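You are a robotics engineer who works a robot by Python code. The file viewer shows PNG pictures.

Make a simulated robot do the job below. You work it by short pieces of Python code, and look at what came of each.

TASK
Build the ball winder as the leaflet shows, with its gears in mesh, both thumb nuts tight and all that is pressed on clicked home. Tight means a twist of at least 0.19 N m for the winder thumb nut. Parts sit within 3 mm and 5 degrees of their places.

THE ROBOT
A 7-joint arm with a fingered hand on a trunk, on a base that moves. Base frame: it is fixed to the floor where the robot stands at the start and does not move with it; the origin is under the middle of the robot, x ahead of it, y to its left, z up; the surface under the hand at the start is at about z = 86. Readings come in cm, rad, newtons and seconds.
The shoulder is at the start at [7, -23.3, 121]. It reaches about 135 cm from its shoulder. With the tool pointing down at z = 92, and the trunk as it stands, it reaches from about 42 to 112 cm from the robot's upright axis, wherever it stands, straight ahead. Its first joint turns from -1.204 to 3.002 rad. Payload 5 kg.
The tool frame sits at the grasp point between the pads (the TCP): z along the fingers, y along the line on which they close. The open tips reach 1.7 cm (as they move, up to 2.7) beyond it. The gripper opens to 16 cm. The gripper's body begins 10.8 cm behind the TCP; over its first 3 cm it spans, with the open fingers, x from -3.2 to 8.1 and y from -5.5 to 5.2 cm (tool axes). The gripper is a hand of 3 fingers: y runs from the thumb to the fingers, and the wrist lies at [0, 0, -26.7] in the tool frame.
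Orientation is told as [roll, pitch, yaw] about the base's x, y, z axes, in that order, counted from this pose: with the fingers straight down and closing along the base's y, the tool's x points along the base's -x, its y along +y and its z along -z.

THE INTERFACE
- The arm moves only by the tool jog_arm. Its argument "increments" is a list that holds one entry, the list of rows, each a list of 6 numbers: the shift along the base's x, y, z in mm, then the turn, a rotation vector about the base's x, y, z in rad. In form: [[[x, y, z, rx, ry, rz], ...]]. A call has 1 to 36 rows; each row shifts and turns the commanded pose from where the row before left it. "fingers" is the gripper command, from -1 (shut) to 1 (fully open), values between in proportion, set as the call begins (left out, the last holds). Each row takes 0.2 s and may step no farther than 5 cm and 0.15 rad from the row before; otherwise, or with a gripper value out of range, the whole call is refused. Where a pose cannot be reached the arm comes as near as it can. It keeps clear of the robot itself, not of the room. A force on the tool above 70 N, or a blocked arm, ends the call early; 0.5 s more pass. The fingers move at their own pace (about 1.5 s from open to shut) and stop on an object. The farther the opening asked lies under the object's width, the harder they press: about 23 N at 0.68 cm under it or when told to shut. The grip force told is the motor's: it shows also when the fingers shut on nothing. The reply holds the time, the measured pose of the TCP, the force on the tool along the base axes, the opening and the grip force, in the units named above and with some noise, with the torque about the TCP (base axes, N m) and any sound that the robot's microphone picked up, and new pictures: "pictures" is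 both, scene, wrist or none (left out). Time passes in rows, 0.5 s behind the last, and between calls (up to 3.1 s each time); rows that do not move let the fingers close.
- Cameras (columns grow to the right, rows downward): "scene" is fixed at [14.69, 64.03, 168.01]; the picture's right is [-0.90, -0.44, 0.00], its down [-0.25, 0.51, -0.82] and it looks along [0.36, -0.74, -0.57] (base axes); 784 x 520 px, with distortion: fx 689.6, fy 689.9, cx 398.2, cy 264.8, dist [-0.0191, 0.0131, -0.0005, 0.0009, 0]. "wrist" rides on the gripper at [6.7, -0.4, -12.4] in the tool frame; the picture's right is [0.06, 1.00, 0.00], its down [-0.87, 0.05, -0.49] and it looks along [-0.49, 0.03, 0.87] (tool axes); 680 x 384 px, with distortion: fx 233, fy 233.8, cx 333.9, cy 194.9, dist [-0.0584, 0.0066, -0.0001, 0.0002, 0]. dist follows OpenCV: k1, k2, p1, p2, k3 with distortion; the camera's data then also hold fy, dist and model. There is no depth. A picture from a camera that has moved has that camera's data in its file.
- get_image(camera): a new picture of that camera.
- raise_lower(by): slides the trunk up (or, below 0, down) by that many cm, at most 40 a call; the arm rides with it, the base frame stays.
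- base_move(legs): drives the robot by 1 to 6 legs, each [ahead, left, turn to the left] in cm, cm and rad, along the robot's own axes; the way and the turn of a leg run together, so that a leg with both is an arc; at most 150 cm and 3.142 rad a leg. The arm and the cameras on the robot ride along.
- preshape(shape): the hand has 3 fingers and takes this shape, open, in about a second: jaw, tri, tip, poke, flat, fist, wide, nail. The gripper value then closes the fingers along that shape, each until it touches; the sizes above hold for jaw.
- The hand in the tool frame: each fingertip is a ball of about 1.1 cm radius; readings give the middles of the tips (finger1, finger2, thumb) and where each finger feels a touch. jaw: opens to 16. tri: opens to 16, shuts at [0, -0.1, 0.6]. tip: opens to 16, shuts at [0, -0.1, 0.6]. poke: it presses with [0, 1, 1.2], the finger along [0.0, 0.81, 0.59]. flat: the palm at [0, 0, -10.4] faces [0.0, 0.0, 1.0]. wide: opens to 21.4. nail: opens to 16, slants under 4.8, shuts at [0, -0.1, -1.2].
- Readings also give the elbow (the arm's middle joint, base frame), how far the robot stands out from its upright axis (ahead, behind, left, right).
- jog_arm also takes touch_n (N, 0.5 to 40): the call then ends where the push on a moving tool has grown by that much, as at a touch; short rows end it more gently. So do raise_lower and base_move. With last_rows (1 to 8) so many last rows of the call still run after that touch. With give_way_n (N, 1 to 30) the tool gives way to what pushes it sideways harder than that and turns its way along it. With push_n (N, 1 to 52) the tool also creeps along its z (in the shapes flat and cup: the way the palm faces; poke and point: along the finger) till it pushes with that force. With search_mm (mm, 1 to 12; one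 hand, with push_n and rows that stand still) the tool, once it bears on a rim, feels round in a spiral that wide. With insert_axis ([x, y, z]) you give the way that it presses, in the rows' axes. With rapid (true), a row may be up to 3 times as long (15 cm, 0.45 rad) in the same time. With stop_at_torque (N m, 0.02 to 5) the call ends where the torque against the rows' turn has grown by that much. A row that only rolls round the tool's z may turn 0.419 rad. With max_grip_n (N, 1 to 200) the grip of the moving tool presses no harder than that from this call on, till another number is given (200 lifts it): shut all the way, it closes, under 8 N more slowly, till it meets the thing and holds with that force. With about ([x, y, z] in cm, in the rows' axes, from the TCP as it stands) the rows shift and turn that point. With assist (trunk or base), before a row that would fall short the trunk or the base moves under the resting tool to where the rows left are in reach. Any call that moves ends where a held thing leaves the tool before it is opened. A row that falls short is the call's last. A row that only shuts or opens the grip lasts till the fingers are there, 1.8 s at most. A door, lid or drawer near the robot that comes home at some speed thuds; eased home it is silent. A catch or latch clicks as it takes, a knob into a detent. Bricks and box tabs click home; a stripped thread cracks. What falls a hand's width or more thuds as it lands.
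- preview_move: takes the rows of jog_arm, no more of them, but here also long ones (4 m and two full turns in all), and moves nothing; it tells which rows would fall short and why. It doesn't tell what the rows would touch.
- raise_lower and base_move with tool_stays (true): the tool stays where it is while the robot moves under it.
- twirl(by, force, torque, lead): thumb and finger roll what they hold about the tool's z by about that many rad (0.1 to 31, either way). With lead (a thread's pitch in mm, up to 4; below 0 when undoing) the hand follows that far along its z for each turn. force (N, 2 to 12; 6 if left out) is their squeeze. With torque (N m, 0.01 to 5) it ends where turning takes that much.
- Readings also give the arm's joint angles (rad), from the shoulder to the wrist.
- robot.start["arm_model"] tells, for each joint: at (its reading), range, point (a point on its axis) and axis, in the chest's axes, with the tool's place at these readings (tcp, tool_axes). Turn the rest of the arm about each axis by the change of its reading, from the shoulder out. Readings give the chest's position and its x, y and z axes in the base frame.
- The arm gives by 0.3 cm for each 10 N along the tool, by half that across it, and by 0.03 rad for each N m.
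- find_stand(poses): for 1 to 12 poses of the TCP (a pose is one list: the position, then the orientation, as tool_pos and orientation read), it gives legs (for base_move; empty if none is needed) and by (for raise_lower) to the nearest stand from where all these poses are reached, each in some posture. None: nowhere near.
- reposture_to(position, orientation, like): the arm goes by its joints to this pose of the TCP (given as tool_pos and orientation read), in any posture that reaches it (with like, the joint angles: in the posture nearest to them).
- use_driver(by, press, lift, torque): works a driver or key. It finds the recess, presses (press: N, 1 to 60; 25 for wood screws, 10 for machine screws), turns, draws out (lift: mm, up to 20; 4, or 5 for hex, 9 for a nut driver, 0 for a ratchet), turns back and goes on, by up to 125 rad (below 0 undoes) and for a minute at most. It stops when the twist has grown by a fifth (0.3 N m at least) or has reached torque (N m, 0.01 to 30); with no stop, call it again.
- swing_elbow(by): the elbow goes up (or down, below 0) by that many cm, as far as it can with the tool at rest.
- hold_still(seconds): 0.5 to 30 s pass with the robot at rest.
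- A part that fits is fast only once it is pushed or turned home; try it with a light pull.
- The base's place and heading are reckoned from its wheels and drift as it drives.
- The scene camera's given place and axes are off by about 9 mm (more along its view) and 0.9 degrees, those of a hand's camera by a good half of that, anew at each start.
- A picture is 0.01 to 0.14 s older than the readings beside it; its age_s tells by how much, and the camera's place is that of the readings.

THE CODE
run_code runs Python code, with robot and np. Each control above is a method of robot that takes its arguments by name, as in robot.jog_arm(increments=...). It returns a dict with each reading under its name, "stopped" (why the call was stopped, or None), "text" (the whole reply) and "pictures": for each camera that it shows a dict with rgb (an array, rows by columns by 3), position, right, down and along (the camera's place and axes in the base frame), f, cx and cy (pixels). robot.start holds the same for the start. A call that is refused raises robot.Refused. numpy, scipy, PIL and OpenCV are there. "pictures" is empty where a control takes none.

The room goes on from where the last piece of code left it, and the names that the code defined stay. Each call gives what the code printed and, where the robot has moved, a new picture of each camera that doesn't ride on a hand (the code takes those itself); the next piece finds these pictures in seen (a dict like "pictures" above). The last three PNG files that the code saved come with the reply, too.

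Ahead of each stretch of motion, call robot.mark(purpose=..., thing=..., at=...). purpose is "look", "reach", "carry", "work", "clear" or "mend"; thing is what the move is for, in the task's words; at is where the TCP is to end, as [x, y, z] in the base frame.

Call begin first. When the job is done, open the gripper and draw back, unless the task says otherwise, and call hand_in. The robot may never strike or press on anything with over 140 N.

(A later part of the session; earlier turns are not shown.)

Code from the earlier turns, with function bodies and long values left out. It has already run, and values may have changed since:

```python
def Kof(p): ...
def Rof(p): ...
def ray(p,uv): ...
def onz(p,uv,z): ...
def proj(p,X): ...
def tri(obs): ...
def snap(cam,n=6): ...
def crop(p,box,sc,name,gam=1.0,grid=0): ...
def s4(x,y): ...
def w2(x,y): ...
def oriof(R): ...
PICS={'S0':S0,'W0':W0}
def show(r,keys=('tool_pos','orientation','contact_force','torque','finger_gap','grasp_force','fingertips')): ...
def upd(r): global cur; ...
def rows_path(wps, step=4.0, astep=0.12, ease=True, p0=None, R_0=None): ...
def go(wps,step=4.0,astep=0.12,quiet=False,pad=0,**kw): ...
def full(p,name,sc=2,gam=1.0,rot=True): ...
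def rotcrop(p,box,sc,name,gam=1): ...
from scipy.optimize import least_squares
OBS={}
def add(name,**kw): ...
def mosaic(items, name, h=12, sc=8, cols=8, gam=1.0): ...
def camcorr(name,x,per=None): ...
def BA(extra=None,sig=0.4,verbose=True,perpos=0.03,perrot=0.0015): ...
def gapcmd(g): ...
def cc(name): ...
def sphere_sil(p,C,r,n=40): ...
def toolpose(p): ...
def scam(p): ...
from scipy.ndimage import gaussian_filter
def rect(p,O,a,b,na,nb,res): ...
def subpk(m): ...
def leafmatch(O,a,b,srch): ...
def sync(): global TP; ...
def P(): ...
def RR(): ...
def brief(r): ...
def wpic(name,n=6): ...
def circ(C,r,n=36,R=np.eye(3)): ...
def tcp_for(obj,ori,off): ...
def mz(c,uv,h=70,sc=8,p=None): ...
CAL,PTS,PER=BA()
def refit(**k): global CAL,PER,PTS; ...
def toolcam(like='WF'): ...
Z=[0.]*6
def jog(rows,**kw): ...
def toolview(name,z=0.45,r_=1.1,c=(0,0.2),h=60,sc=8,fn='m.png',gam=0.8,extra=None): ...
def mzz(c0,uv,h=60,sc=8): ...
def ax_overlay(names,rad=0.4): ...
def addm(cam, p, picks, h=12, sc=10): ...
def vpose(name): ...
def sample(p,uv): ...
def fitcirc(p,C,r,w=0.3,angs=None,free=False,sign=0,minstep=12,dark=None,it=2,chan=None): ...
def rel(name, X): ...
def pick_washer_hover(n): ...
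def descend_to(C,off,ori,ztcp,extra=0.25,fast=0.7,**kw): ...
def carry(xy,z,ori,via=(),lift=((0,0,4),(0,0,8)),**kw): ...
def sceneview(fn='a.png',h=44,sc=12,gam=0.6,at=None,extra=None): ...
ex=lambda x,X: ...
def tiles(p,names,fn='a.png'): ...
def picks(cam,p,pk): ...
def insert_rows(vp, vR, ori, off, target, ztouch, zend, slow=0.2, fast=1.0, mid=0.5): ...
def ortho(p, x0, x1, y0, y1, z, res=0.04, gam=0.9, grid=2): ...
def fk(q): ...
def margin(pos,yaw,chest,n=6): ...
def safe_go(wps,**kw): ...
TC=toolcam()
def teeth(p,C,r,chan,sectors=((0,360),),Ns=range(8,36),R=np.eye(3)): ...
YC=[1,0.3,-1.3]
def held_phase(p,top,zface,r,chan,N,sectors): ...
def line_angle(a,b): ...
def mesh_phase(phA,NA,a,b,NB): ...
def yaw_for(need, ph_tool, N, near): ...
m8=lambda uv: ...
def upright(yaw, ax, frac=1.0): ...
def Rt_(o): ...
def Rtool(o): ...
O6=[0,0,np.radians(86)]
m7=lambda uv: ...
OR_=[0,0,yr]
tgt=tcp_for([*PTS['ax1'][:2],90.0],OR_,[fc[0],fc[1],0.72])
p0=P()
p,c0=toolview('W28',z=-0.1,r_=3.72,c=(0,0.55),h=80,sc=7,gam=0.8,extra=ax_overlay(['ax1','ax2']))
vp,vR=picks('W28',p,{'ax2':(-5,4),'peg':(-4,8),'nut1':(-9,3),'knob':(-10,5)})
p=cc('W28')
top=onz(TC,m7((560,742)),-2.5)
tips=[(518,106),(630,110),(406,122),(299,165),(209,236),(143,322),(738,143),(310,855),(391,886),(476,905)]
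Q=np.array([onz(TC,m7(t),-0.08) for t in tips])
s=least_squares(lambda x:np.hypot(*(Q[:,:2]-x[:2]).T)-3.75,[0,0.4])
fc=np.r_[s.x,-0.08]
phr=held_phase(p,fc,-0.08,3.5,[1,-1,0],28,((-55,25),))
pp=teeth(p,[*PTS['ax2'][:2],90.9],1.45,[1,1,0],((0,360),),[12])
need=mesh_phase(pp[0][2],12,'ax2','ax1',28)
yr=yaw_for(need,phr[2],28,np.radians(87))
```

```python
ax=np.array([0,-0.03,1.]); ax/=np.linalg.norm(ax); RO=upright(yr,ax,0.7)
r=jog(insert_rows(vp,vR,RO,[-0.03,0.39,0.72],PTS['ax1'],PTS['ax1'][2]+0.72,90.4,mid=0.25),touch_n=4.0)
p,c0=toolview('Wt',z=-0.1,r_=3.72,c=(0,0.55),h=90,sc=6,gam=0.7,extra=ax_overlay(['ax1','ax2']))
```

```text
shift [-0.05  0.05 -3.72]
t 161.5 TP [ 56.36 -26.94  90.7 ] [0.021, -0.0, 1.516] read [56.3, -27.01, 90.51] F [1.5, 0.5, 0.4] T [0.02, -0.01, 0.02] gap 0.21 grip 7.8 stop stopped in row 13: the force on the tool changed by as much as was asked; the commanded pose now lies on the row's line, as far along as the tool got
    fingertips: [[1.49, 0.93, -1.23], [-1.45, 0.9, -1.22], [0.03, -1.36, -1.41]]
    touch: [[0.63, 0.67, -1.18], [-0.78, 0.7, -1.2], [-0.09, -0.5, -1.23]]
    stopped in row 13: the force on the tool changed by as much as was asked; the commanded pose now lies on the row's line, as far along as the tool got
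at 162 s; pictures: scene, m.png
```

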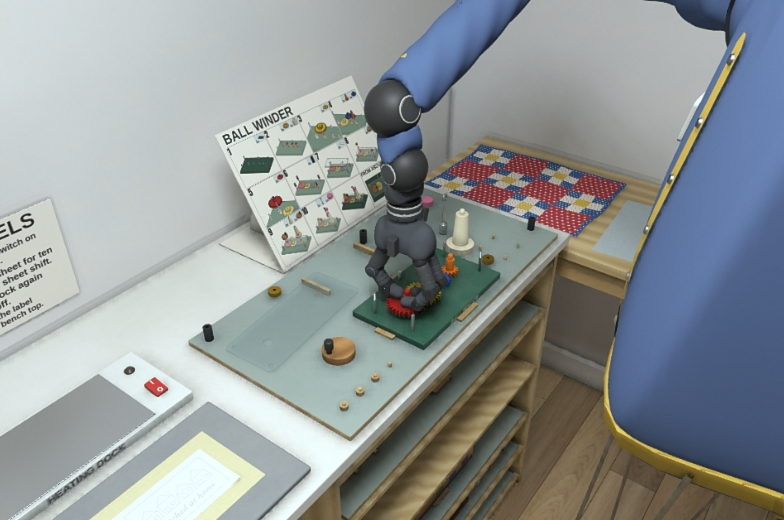

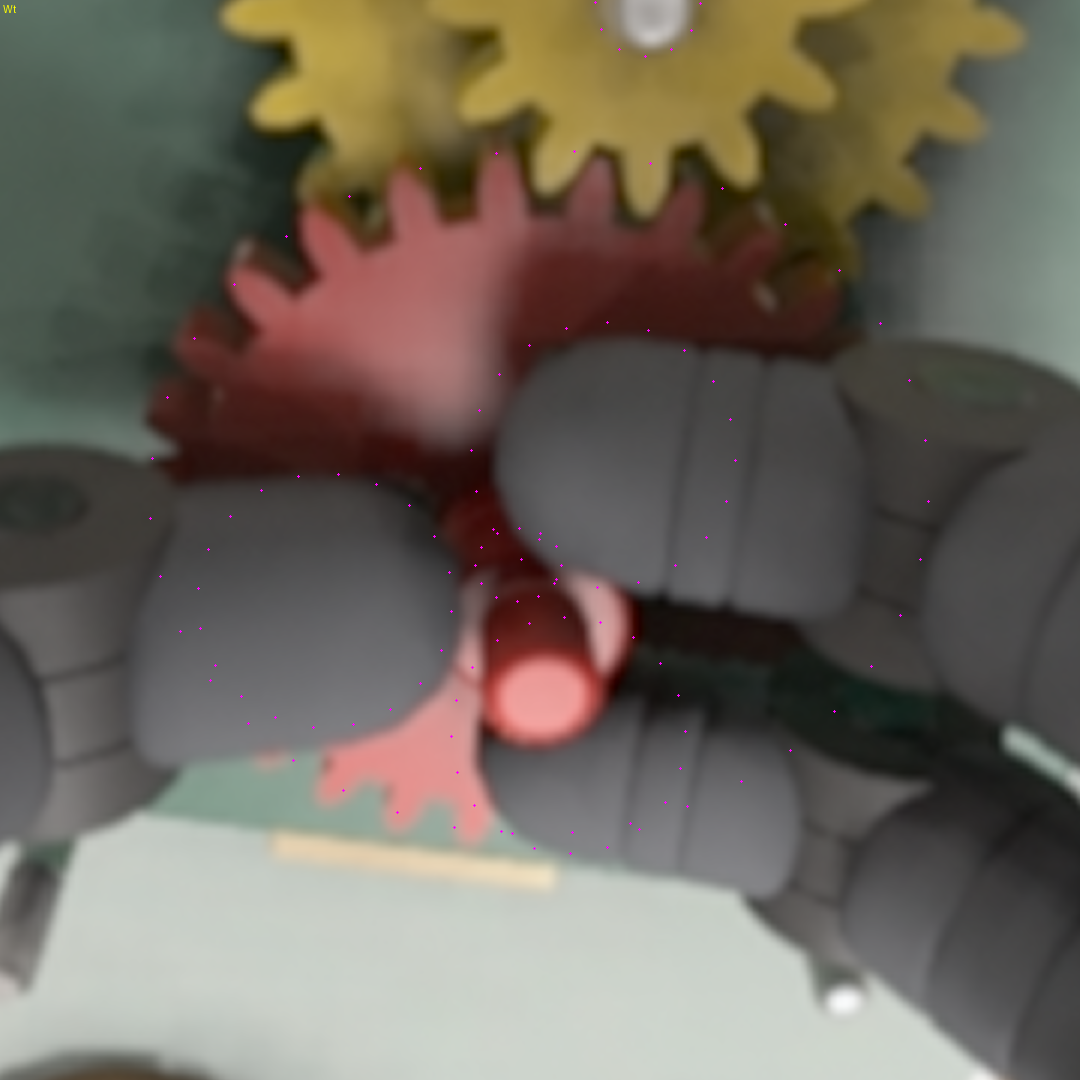

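```python
robot.mark(purpose='clear',thing='red gear',at=[56.4,-27,96])
r=jog([[0,0,1.0,0,0,0],Z],fingers=gapcmd(2.3),max_grip_n=200)
p,c0=toolview('W29',z=-0.1,r_=3.72,c=(0,0.4),h=90,sc=6,gam=0.7,fn='a.png')
print({k:PTS[k] for k in ('blk1','blk2','blk4')}, onz(cc('S0'),s4(1444,634),90.2))
O7=[0,0,np.radians(110)]
g=tcp_for([*PTS['blk1'][:2],88.2],O7,[0,0.4,0])
robot.mark(purpose='reach',thing='black pillar',at=[float(x) for x in g])
p0=P(); r=safe_go([(p0+[0,0,3.5],OR_),(p0+[2,-2,5.5],OR_),(g+[-2,2,7.5],O7),(g+[0,0,5],O7)])
p=wpic('W30',10); PICS['Wh']=PICS['W30']
def findpillar(p,X):
    C,r_,pts,e=fitcirc(p,X,0.72,w=0.45,free=False,sign=1,angs=np.radians(np.degrees(p['ori'][2])+np.arange(-75,76,7.5)),it=3)
    C2,r2,pts2,e2=fitcirc(p,C,0.72,w=0.2,free=True,sign=1,angs=np.radians(np.degrees(p['ori'][2])+np.arange(-85,86,7.5)))
    print(C,e,C2,r2,e2)
    mosaic([(p,proj(p,C)[0],'blk',np.vstack([proj(p,pts2),proj(p,C),proj(p,circ([*C[:2],87.17],0.72))]))],'m.png',h=60,sc=8,gam=0.6); return C
C=findpillar(p,[*PTS['blk1'][:2],90.2])
```

```text
t 162.4 TP [ 56.37 -27.07  90.74] [0.021, 0.001, 1.513] read [56.03, -26.99, 90.67] F [-0.5, -0.7, 0.0] T [-0.01, -0.02, -0.02] gap 2.08 grip 0.0 stop None
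    fingertips: [[1.54, 2.18, -1.17], [-1.51, 2.26, -1.13], [-0.03, -2.45, -1.32]]
{'blk1': array([ 75.04, -45.81,  90.31]), 'blk2': array([ 64.33, -50.36,  90.22]), 'blk4': array([84.42, -5.84, 90.22])} [ 44.57 -66.7   90.2 ]
t 164.9 TP [ 75.18 -45.65  93.27] [-0.001, -0.001, 1.924] read [75.04, -45.75, 93.03] F [-0.1, 0.3, -0.7] T [-0.03, 0.0, 0.0] gap 2.37 grip 0.0 stop None
    fingertips: [[1.54, 2.18, -1.17], [-1.55, 2.34, -1.21], [0.02, -2.35, -1.38]]
[ 75.12 -46.28  90.2 ] 0.08122394204855005 [ 74.93 -46.07  90.2 ] 0.5688219373190636 0.0439849678922094
at 165 s; pictures: scene, a.png, m.png
```

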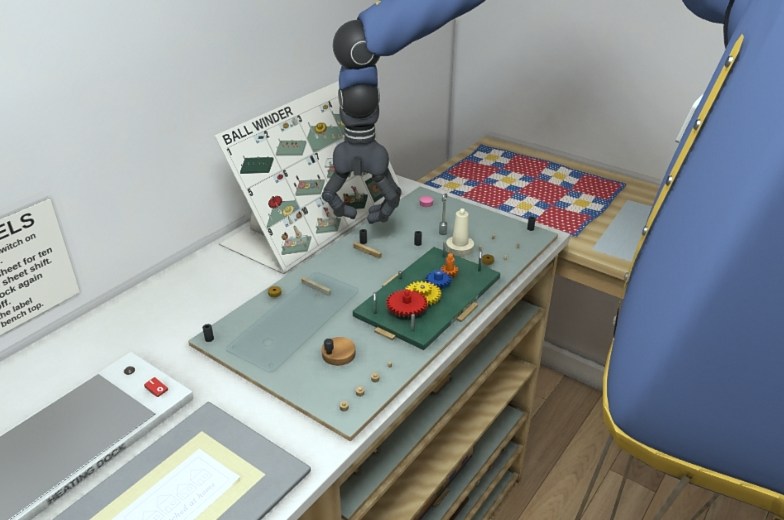

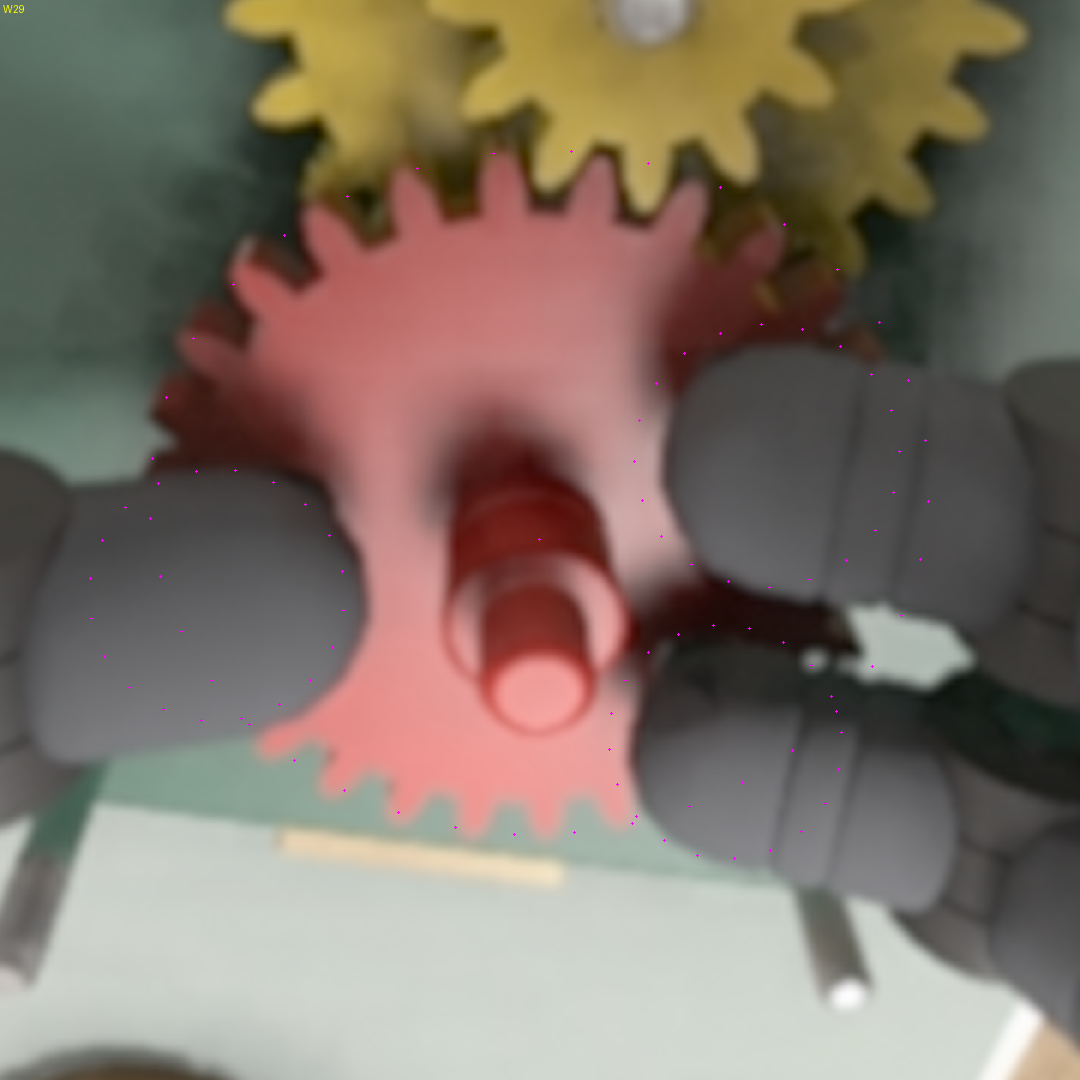

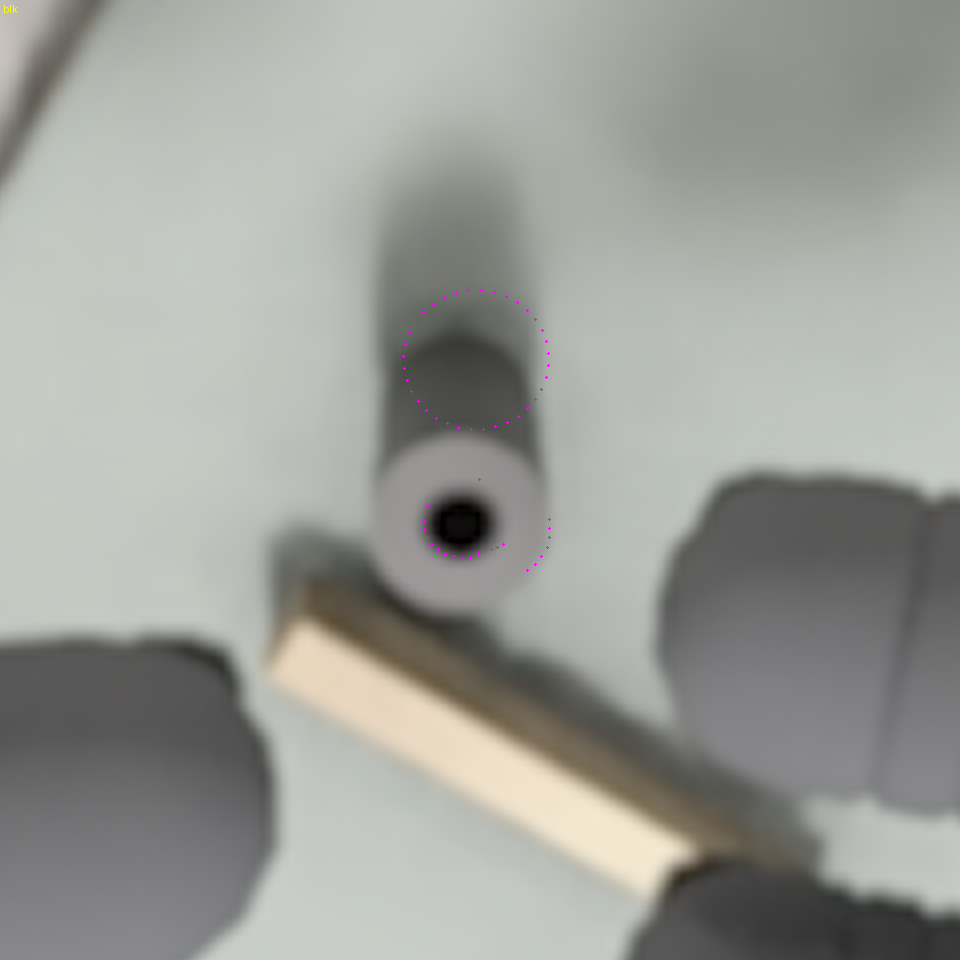

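```python
c0=proj(p,C)[0]
def darkspot(p,uv,rad=4):
    g=gaussian_filter(p['rgb'].mean(2),0.7); x0,y0=int(round(uv[0])),int(round(uv[1])); w=g[y0-rad:y0+rad+1,x0-rad:x0+rad+1]
    j,i=np.unravel_index(np.argmin(gaussian_filter(g,2.0)[y0-rad:y0+rad+1,x0-rad:x0+rad+1]),w.shape); x0+=i-rad; y0+=j-rad
    Y,X=np.mgrid[y0-6:y0+7,x0-6:x0+7]; w=g[y0-6:y0+7,x0-6:x0+7]; lo=w[6,6]; hi=np.median(w[(np.hypot(X-x0,Y-y0)>5.4)&(np.hypot(X-x0,Y-y0)<6.5)])
    m=np.clip(((hi+lo)/2+0.15*(hi-lo)-w)/(0.3*(hi-lo)),0,1)*(np.hypot(X-x0,Y-y0)<6.5); return np.array([(m*X).sum(),(m*Y).sum()])/m.sum()
uv=darkspot(p,mz(c0,(460,524),60,8)); print(uv,mz(c0,(460,524),60,8))
C=onz(p,uv,90.2); print(C)
g=tcp_for([*C[:2],88.3],O7,[0,0.4,0])
for t in [(300,615),(270,665),(700,850)]: print(Rtool(O7).T@(onz(p,mz(c0,t,60,8),88.35)-g))
r=descend_to(C,(0,0.42),O7,88.3,extra=0.0,fast=1.0,touch_n=2.5)
p,c0=toolview('Wref',z=-1.9,r_=0.75,c=(0,0.42),h=60,sc=8,fn='m.png',gam=0.6)
```

```text
[333.54 170.6 ] [333.49 170.63]
[ 75.1  -45.84  90.2 ]
[-1.91 -1.07 -0.05]
[-2.5  -1.36 -0.05]
[-4.44  3.28 -0.05]
t 167.5 TP [ 75.6  -45.57  88.09] [-0.002, 0.0, 1.923] read [75.58, -45.52, 88.11] F [-0.1, 0.1, 0.3] T [0.01, 0.02, -0.01] gap 2.37 grip 0.0 stop None
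    fingertips: [[1.54, 2.18, -1.17], [-1.55, 2.34, -1.21], [0.02, -2.35, -1.38]]
at 168 s; pictures: scene, m.png
```

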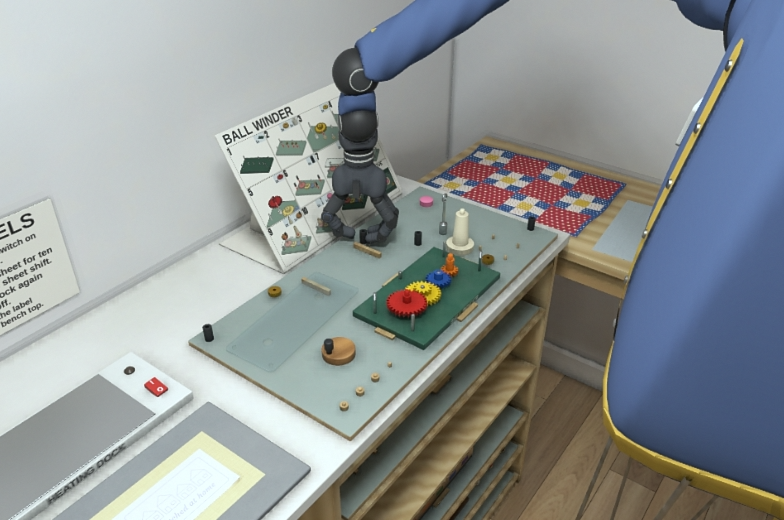

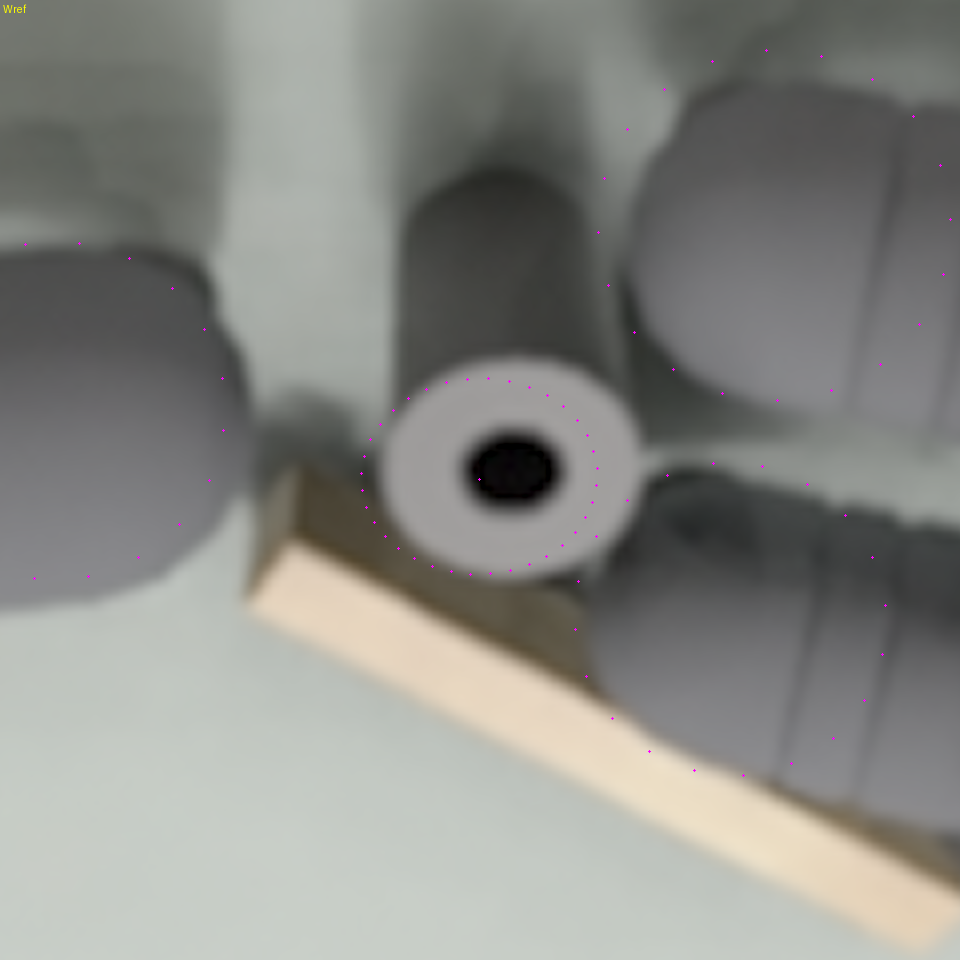

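```python
uv=darkspot(p,mz(c0,(513,471),60,8)); ztop=-(90.2-P()[2]); t=onz(TC,uv,ztop); print(t, onz(TC,mz(c0,(500,166),60,8),ztop+3.0))
def toolshift(dx,dy,dz=0): return list(RR()@np.array([dx,dy,dz])*10)+[0,0,0]
r=jog([toolshift(t[0]*0.8,t[1]-0.33),Z,Z,Z,Z],fingers=-1,max_grip_n=5.5)
p,c0=toolview('Wt',z=-2.1,r_=0.8,c=(0,0.35),h=60,sc=8,fn='a.png',gam=0.6)
r=jog([[0,0,4,0,0,0],[0,0,8,0,0,0]])
p,c0=toolview('Wt2',z=-2.1,r_=0.8,c=(0,0.35),h=60,sc=8,fn='m.png',gam=0.6)
```

```text
[ 0.22  0.6  -2.11] [0.9  0.57 0.89]
t 169.0 TP [ 75.42 -45.64  88.23] [-0.004, 0.001, 1.921] read [75.27, -45.8, 88.04] F [0.4, 0.0, 0.7] T [0.0, 0.03, -0.01] gap 0.27 grip 5.6 stop None
    mean force: [-0.03, 0.1, 0.12]
    fingertips: [[1.48, 0.98, -1.23], [-1.47, 0.99, -1.17], [0.03, -1.48, -1.32]]
    touch: [[0.71, 0.56, -1.22], [-0.7, 0.73, -1.21], [-0.02, -0.52, -1.26]]
t 170.0 TP [ 75.5  -45.71  89.46] [-0.002, 0.002, 1.921] read [75.28, -45.88, 89.45] F [-1.1, -0.4, 0.1] T [-0.01, 0.01, -0.03] gap 0.17 grip 5.1 stop None
    fingertips: [[1.44, 0.92, -1.2], [-1.47, 0.99, -1.17], [0.01, -1.36, -1.37]]
    touch: [[0.64, 0.61, -1.25], [-0.72, 0.62, -1.25], [-0.03, -0.38, -1.3]]
at 170 s; pictures: scene, a.png, m.png
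```

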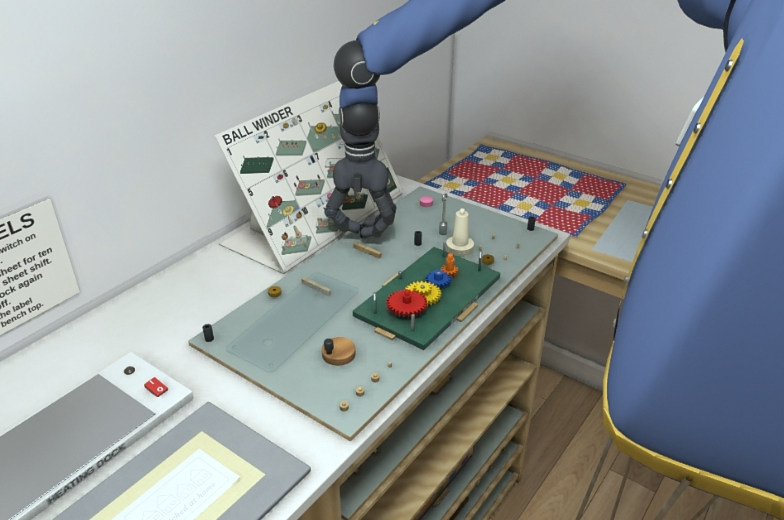

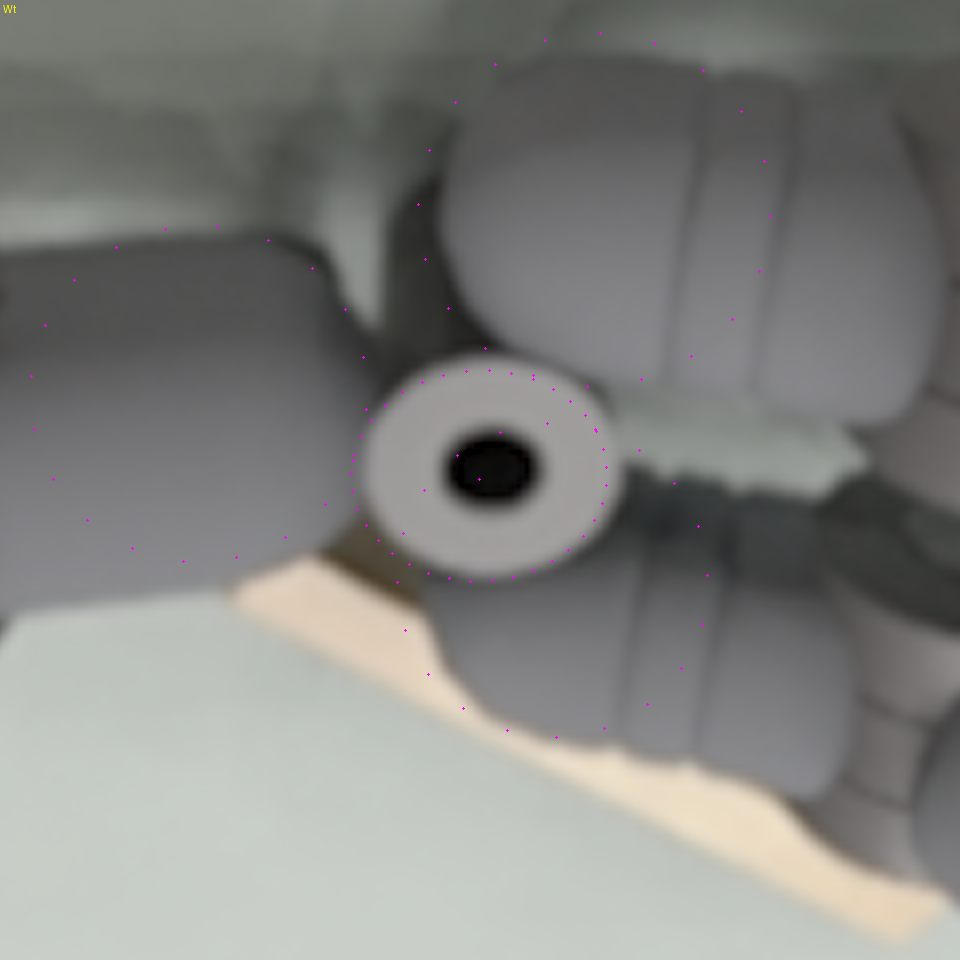

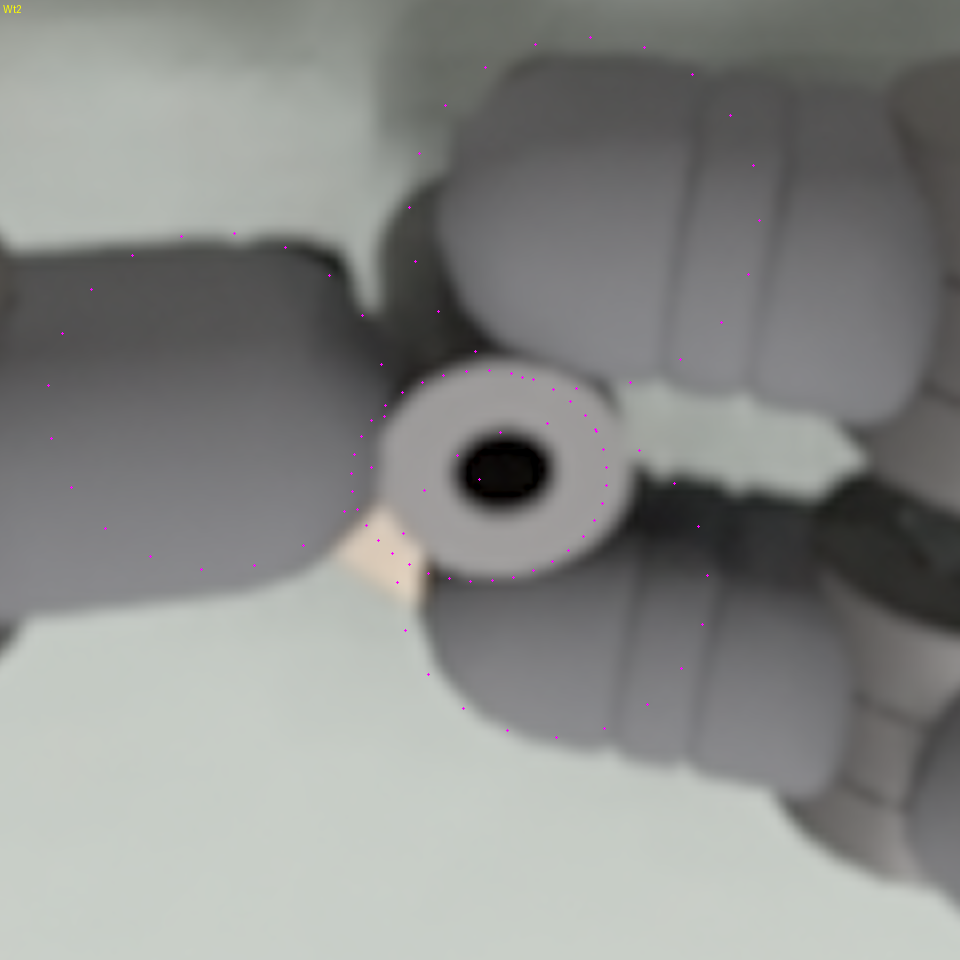

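```python
RP=0.79
def pillar_pose(p,ztop,H=3.0,guess=(0.1,0.5),fn='m.png',angs=np.arange(-95,-34,4)):
    q=dict(TC); q['rgb']=p['rgb']
    uv=darkspot(q,proj(q,[guess[0],guess[1],ztop])[0],rad=5); top=onz(q,uv,ztop)
    b,_,pts,e=fitcirc(q,top+[0,-0.05,H],RP,w=0.22,angs=np.radians(angs),sign=1,it=2)
    mosaic([(q,proj(q,top+[0,0,1.3])[0],'pillar',np.vstack([proj(q,pts),proj(q,circ(top,RP)),proj(q,top),proj(q,circ(b,RP,12))]))],fn,h=45,sc=10,gam=0.55)
    print('top',top,'bot',b,len(pts),round(e,3)); return top,b
pillar_pose(PICS['Wref'],-2.11,guess=(0.2,0.6),fn='b.png')
tgt=tcp_for([*PTS['sBR'][:2],88.6],O7,[0.05,0.42,0.9])
robot.mark(purpose='carry',thing='black pillar',at=[float(x) for x in tgt])
p0=P(); r=safe_go([(p0+[-0.5,0,4],O7),(p0+[-5,0,6.8],O7),([tgt[0],tgt[1],96.4],O7)],step=3.5)
p=wpic('W31',10); top,b=pillar_pose(p,-2.11)
tiles(p,['sBR','sFR','sBL','sFL','ax2','ax3','gst','bBR','bFR','nut2','blk2','bBL'])
```

```text
top [ 0.22  0.6  -2.11] bot [0.11 0.61 0.89] 16 0.013
t 172.7 TP [ 57.03 -46.36  96.34] [0.002, -0.004, 1.923] read [56.96, -46.56, 96.43] F [0.4, 0.5, 0.4] T [-0.01, 0.01, -0.03] gap 0.18 grip 5.6 stop None
    fingertips: [[1.44, 0.92, -1.2], [-1.47, 0.99, -1.17], [0.01, -1.36, -1.37]]
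    touch: [[0.69, 0.59, -1.18], [-0.73, 0.61, -1.13], [-0.04, -0.35, -1.32]]
top [ 0.08  0.5  -2.11] bot [-0.08  0.4   0.89] 16 0.002
['sBR', 'sFR', 'sBL', 'sFL', 'ax2', 'ax3', 'gst', 'bBR', 'bFR', 'nut2', 'blk2', 'bBL']
at 173 s; pictures: scene, b.png, m.png, a.png
```

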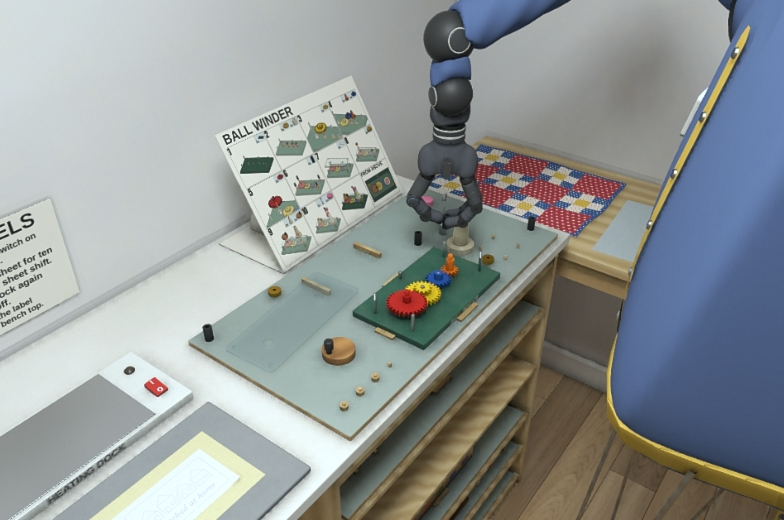

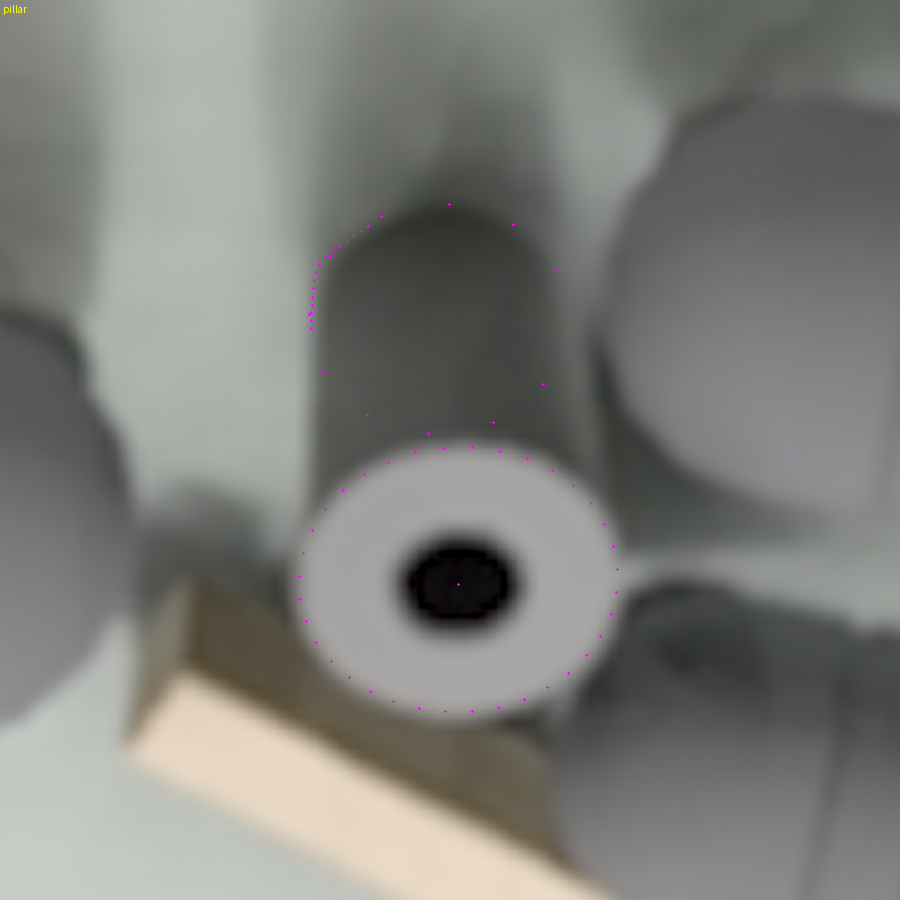

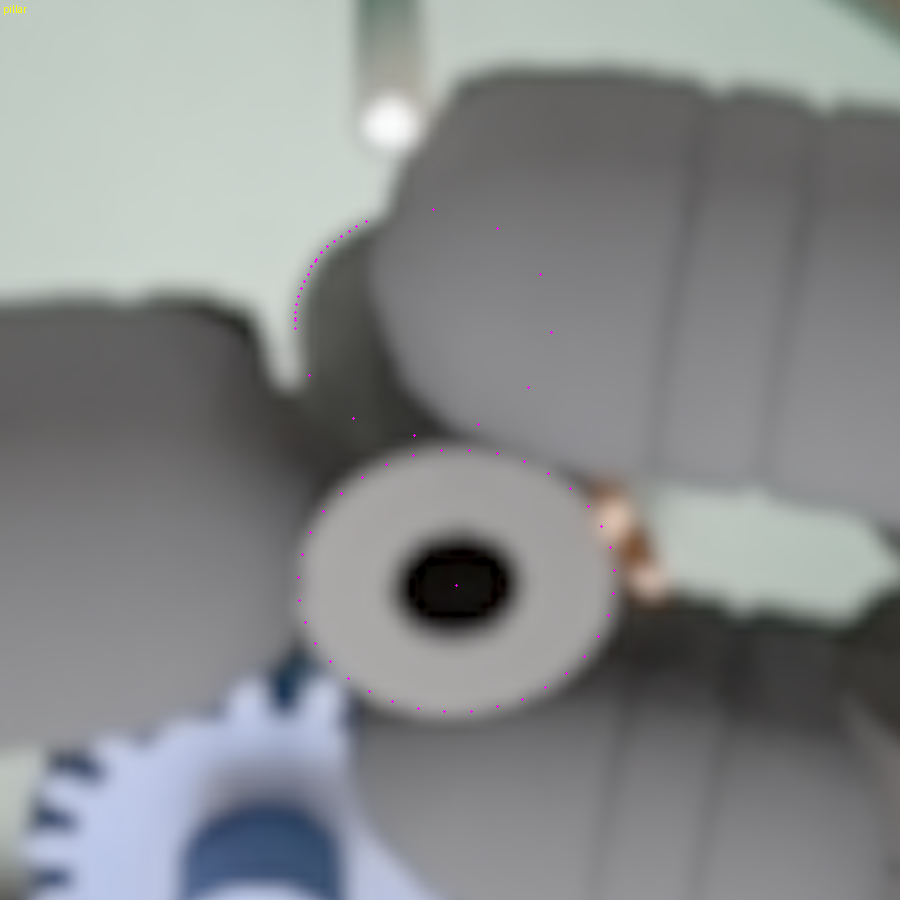

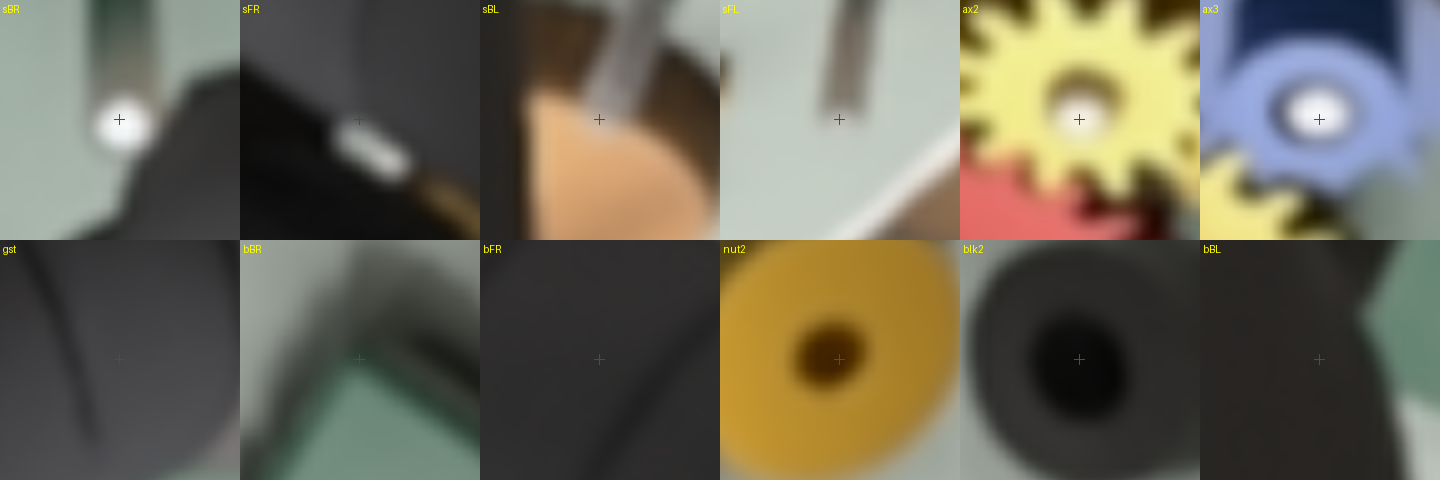

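```python
del OBS['blk1']
vp,vR=picks('W31',p,{'sBR':(4,8),'ax2':(1,-2),'ax3':(-1,-5),'nut2':(-9,-3),'blk2':(-1,9),'bBR':(-3,0),'sFL':(3,0)})
print(PTS['sBR'],vp)
def place_pillar(vp,vR,stud,yaw,top,b,zend_extra=0.3):
    tl=np.array([b[0]+0.11-top[0],b[1]-0.01-top[1],3.0]); ax=tl/np.linalg.norm(tl)
    ent=np.array([-0.01+tl[0]*(b[2]+1.2)/3.0,b[1]-0.01,b[2]]); print('entry',ent,'axis',ax)
    RO=upright(yaw,ax,0.9)
    return jog(insert_rows(vp,vR,RO,ent,PTS[stud],PTS[stud][2]+b[2],88.58+b[2]-zend_extra,mid=0.5),touch_n=3.5)
r=place_pillar(vp,vR,'sBR',O7[2],top,b)
p,c0=toolview('Wt',z=-2.1,r_=0.8,c=(0,0.5),h=70,sc=7,fn='m.png',gam=0.6)
```

```text
W31 res {'sBR': [-0.3, -0.4], 'ax2': [0.0, 0.1], 'ax3': [0.1, 0.3], 'nut2': [0.2, 0.1], 'blk2': [0.0, -0.1], 'bBR': [0.0, 0.2], 'sFL': [-0.1, -0.2]}
[ 56.79 -46.32  92.28] [ 57.04 -46.39  96.39]
entry [-0.04  0.39  0.89] axis [-0.02 -0.04  1.  ]
shift [ 0.16  0.18 -3.23]
t 175.4 TP [ 57.34 -46.07  92.93] [0.03, 0.018, 1.912] read [57.15, -46.28, 92.99] F [-0.5, -0.7, 0.7] T [0.0, 0.0, 0.0] gap 0.2 grip 5.5 stop stopped in row 8: the force on the tool changed by as much as was asked; the commanded pose now lies on the row's line, as far along as the tool got
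    fingertips: [[1.44, 0.92, -1.2], [-1.53, 0.85, -1.17], [0.01, -1.36, -1.37]]
    touch: [[0.71, 0.6, -1.2], [-0.73, 0.59, -1.23], [-0.01, -0.39, -1.36]]
    stopped in row 8: the force on the tool changed by as much as was asked; the commanded pose now lies on the row's line, as far along as the tool got
at 175 s; pictures: scene, m.png
```

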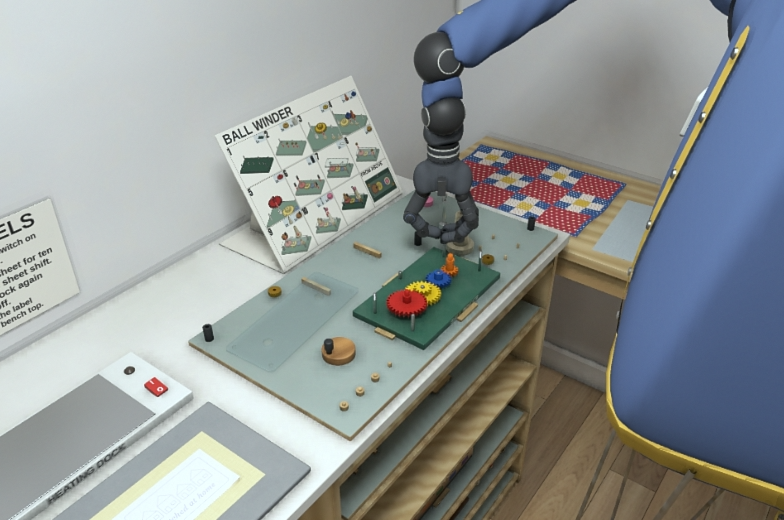

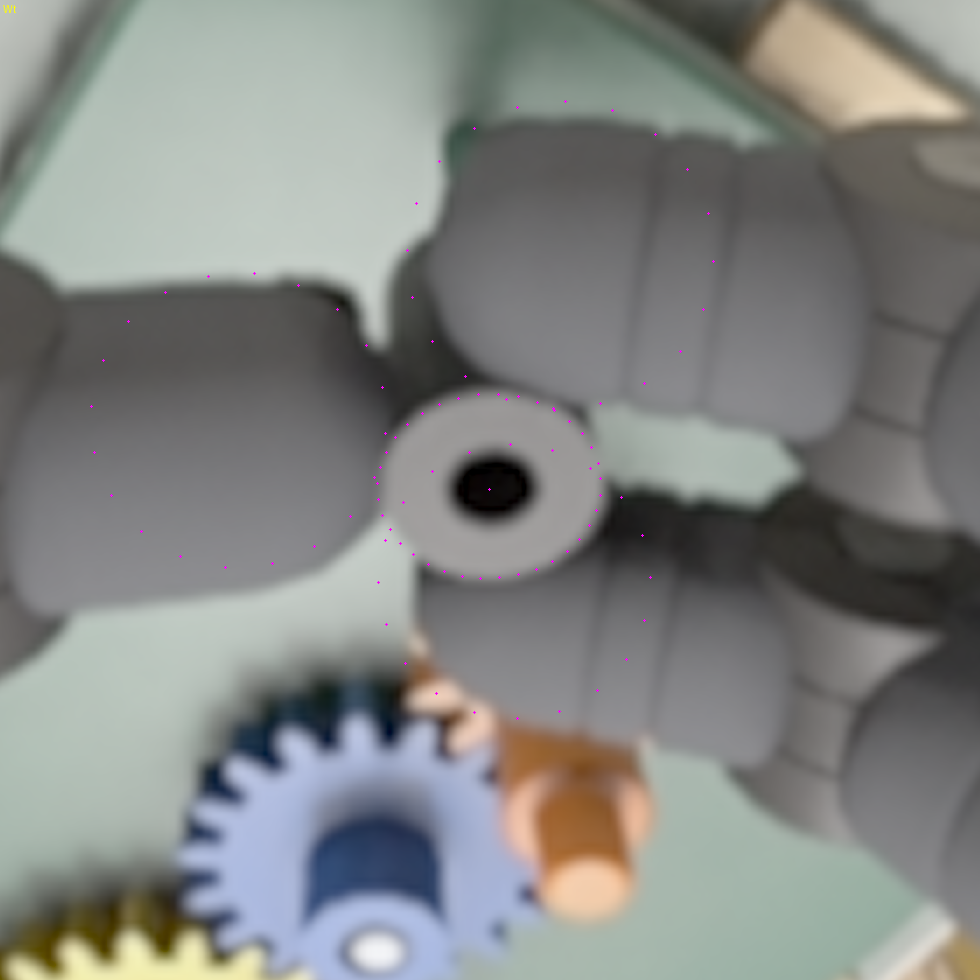

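```python
p=wpic('W32',10); top,b=pillar_pose(p,-2.11,angs=np.arange(-95,-45,4))
tiles(p,['sBR','sFR','sBL','sFL','ax2','ax3','gst','bBR','bFR','nut2','blk2','bFL'])
```

```text
top [ 0.03  0.52 -2.11] bot [-0.1   0.47  0.89] 13 0.001
['sBR', 'sFR', 'sBL', 'ax2', 'ax3', 'gst', 'bBR', 'bFR', 'nut2', 'blk2', 'bFL']
at 175 s; pictures: m.png, a.png
```

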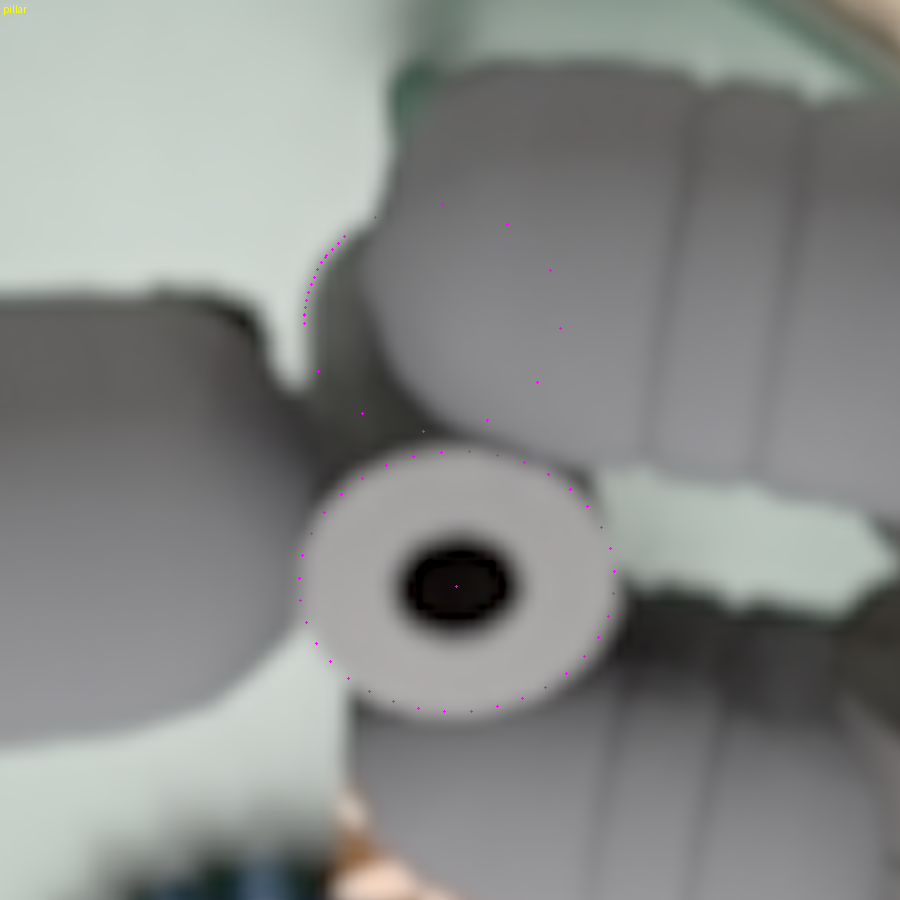

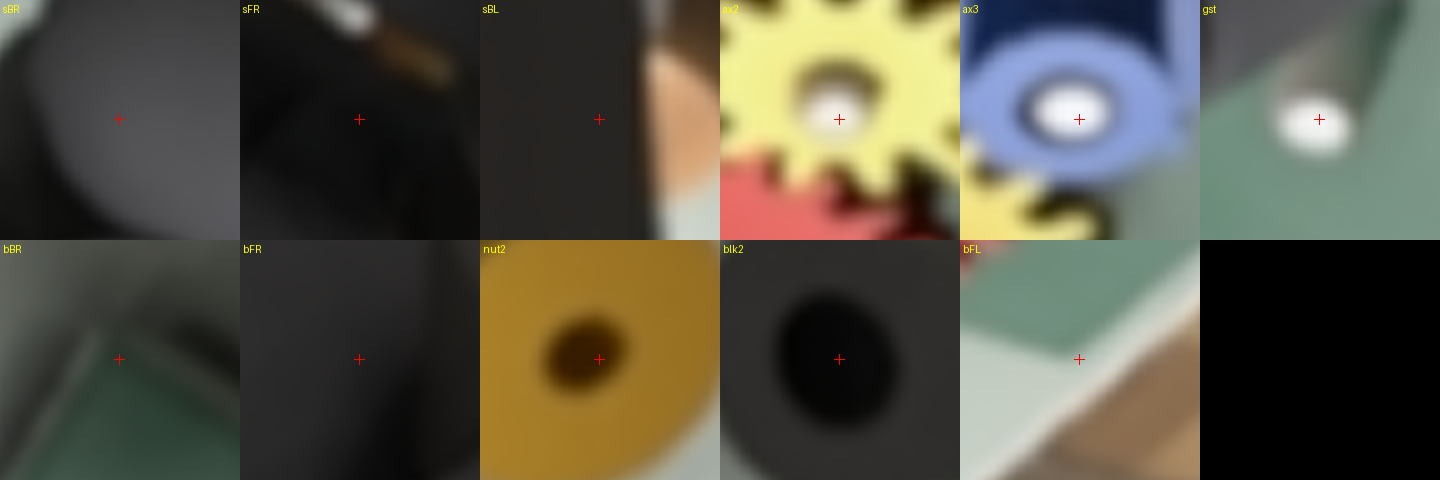

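```python
vp,vR=picks('W32',p,{'ax2':(-4,-4),'ax3':(-6,-8),'nut2':(-15,-3),'blk2':(-2,2),'gst':(-5,7),'bFL':(-8,-8)})
print(vp,'stud in tool',vR.T@(PTS['sBR']-vp)); print('stud from W31 only',vR.T@(onz(cc('W31'),OBS['sBR']['W31'],PTS['sBR'][2])-vp))
for c,uv in OBS['sBR'].items(): print(c,np.round(proj(cc(c),PTS['sBR'])[0]-uv,2))
```

```text
W32 res {'ax2': [-0.1, -0.1], 'ax3': [-0.0, 0.2], 'nut2': [0.1, 0.1], 'blk2': [-0.1, 0.0], 'gst': [0.0, -0.6], 'bFL': [0.2, 0.2]}
[ 57.32 -46.1   92.98] stud in tool [0.02 0.55 0.73]
stud from W31 only [-0.01  0.57  0.73]
S0 [-0.34 -0.01]
WA [-0.72  1.01]
WB [ 0.8  -0.04]
W10 [0.79 0.16]
W17 [-0.23 -0.02]
W25 [ 0.21 -0.19]
W31 [-0.31 -0.34]
at 175 s; pictures: none, as the robot has not moved
```

```python
s_=toolshift(0.0,0.12); s_[2]=0.3
rows=[s_,[0,0,-1.5,0,0,0],[0,0,-2,0,0,0],[0,0,-3,0,0,0]]+[[0,0,-5,0,0,0]]*5+[[0,0,-2.5,0,0,0]]*3
r=jog(rows,touch_n=3.5)
p,c0=toolview('Wt',z=-2.1,r_=0.8,c=(0,0.5),h=70,sc=7,fn='m.png',gam=0.6)
```

```text
t 178.5 TP [ 57.23 -46.27  89.29] [0.031, 0.019, 1.912] read [57.08, -46.39, 89.33] F [-0.1, 0.0, 0.6] T [-0.01, 0.01, 0.01] gap 0.21 grip 4.8 stop stopped in row 12: the force on the tool changed by as much as was asked; the commanded pose now lies on the row's line, as far along as the tool got
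    fingertips: [[1.44, 0.92, -1.2], [-1.53, 0.85, -1.17], [0.01, -1.36, -1.37]]
    touch: [[0.68, 0.59, -1.23], [-0.71, 0.64, -1.24], [-0.03, -0.38, -1.41]]
    stopped in row 12: the force on the tool changed by as much as was asked; the commanded pose now lies on the row's line, as far along as the tool got
at 179 s; pictures: scene, m.png
```

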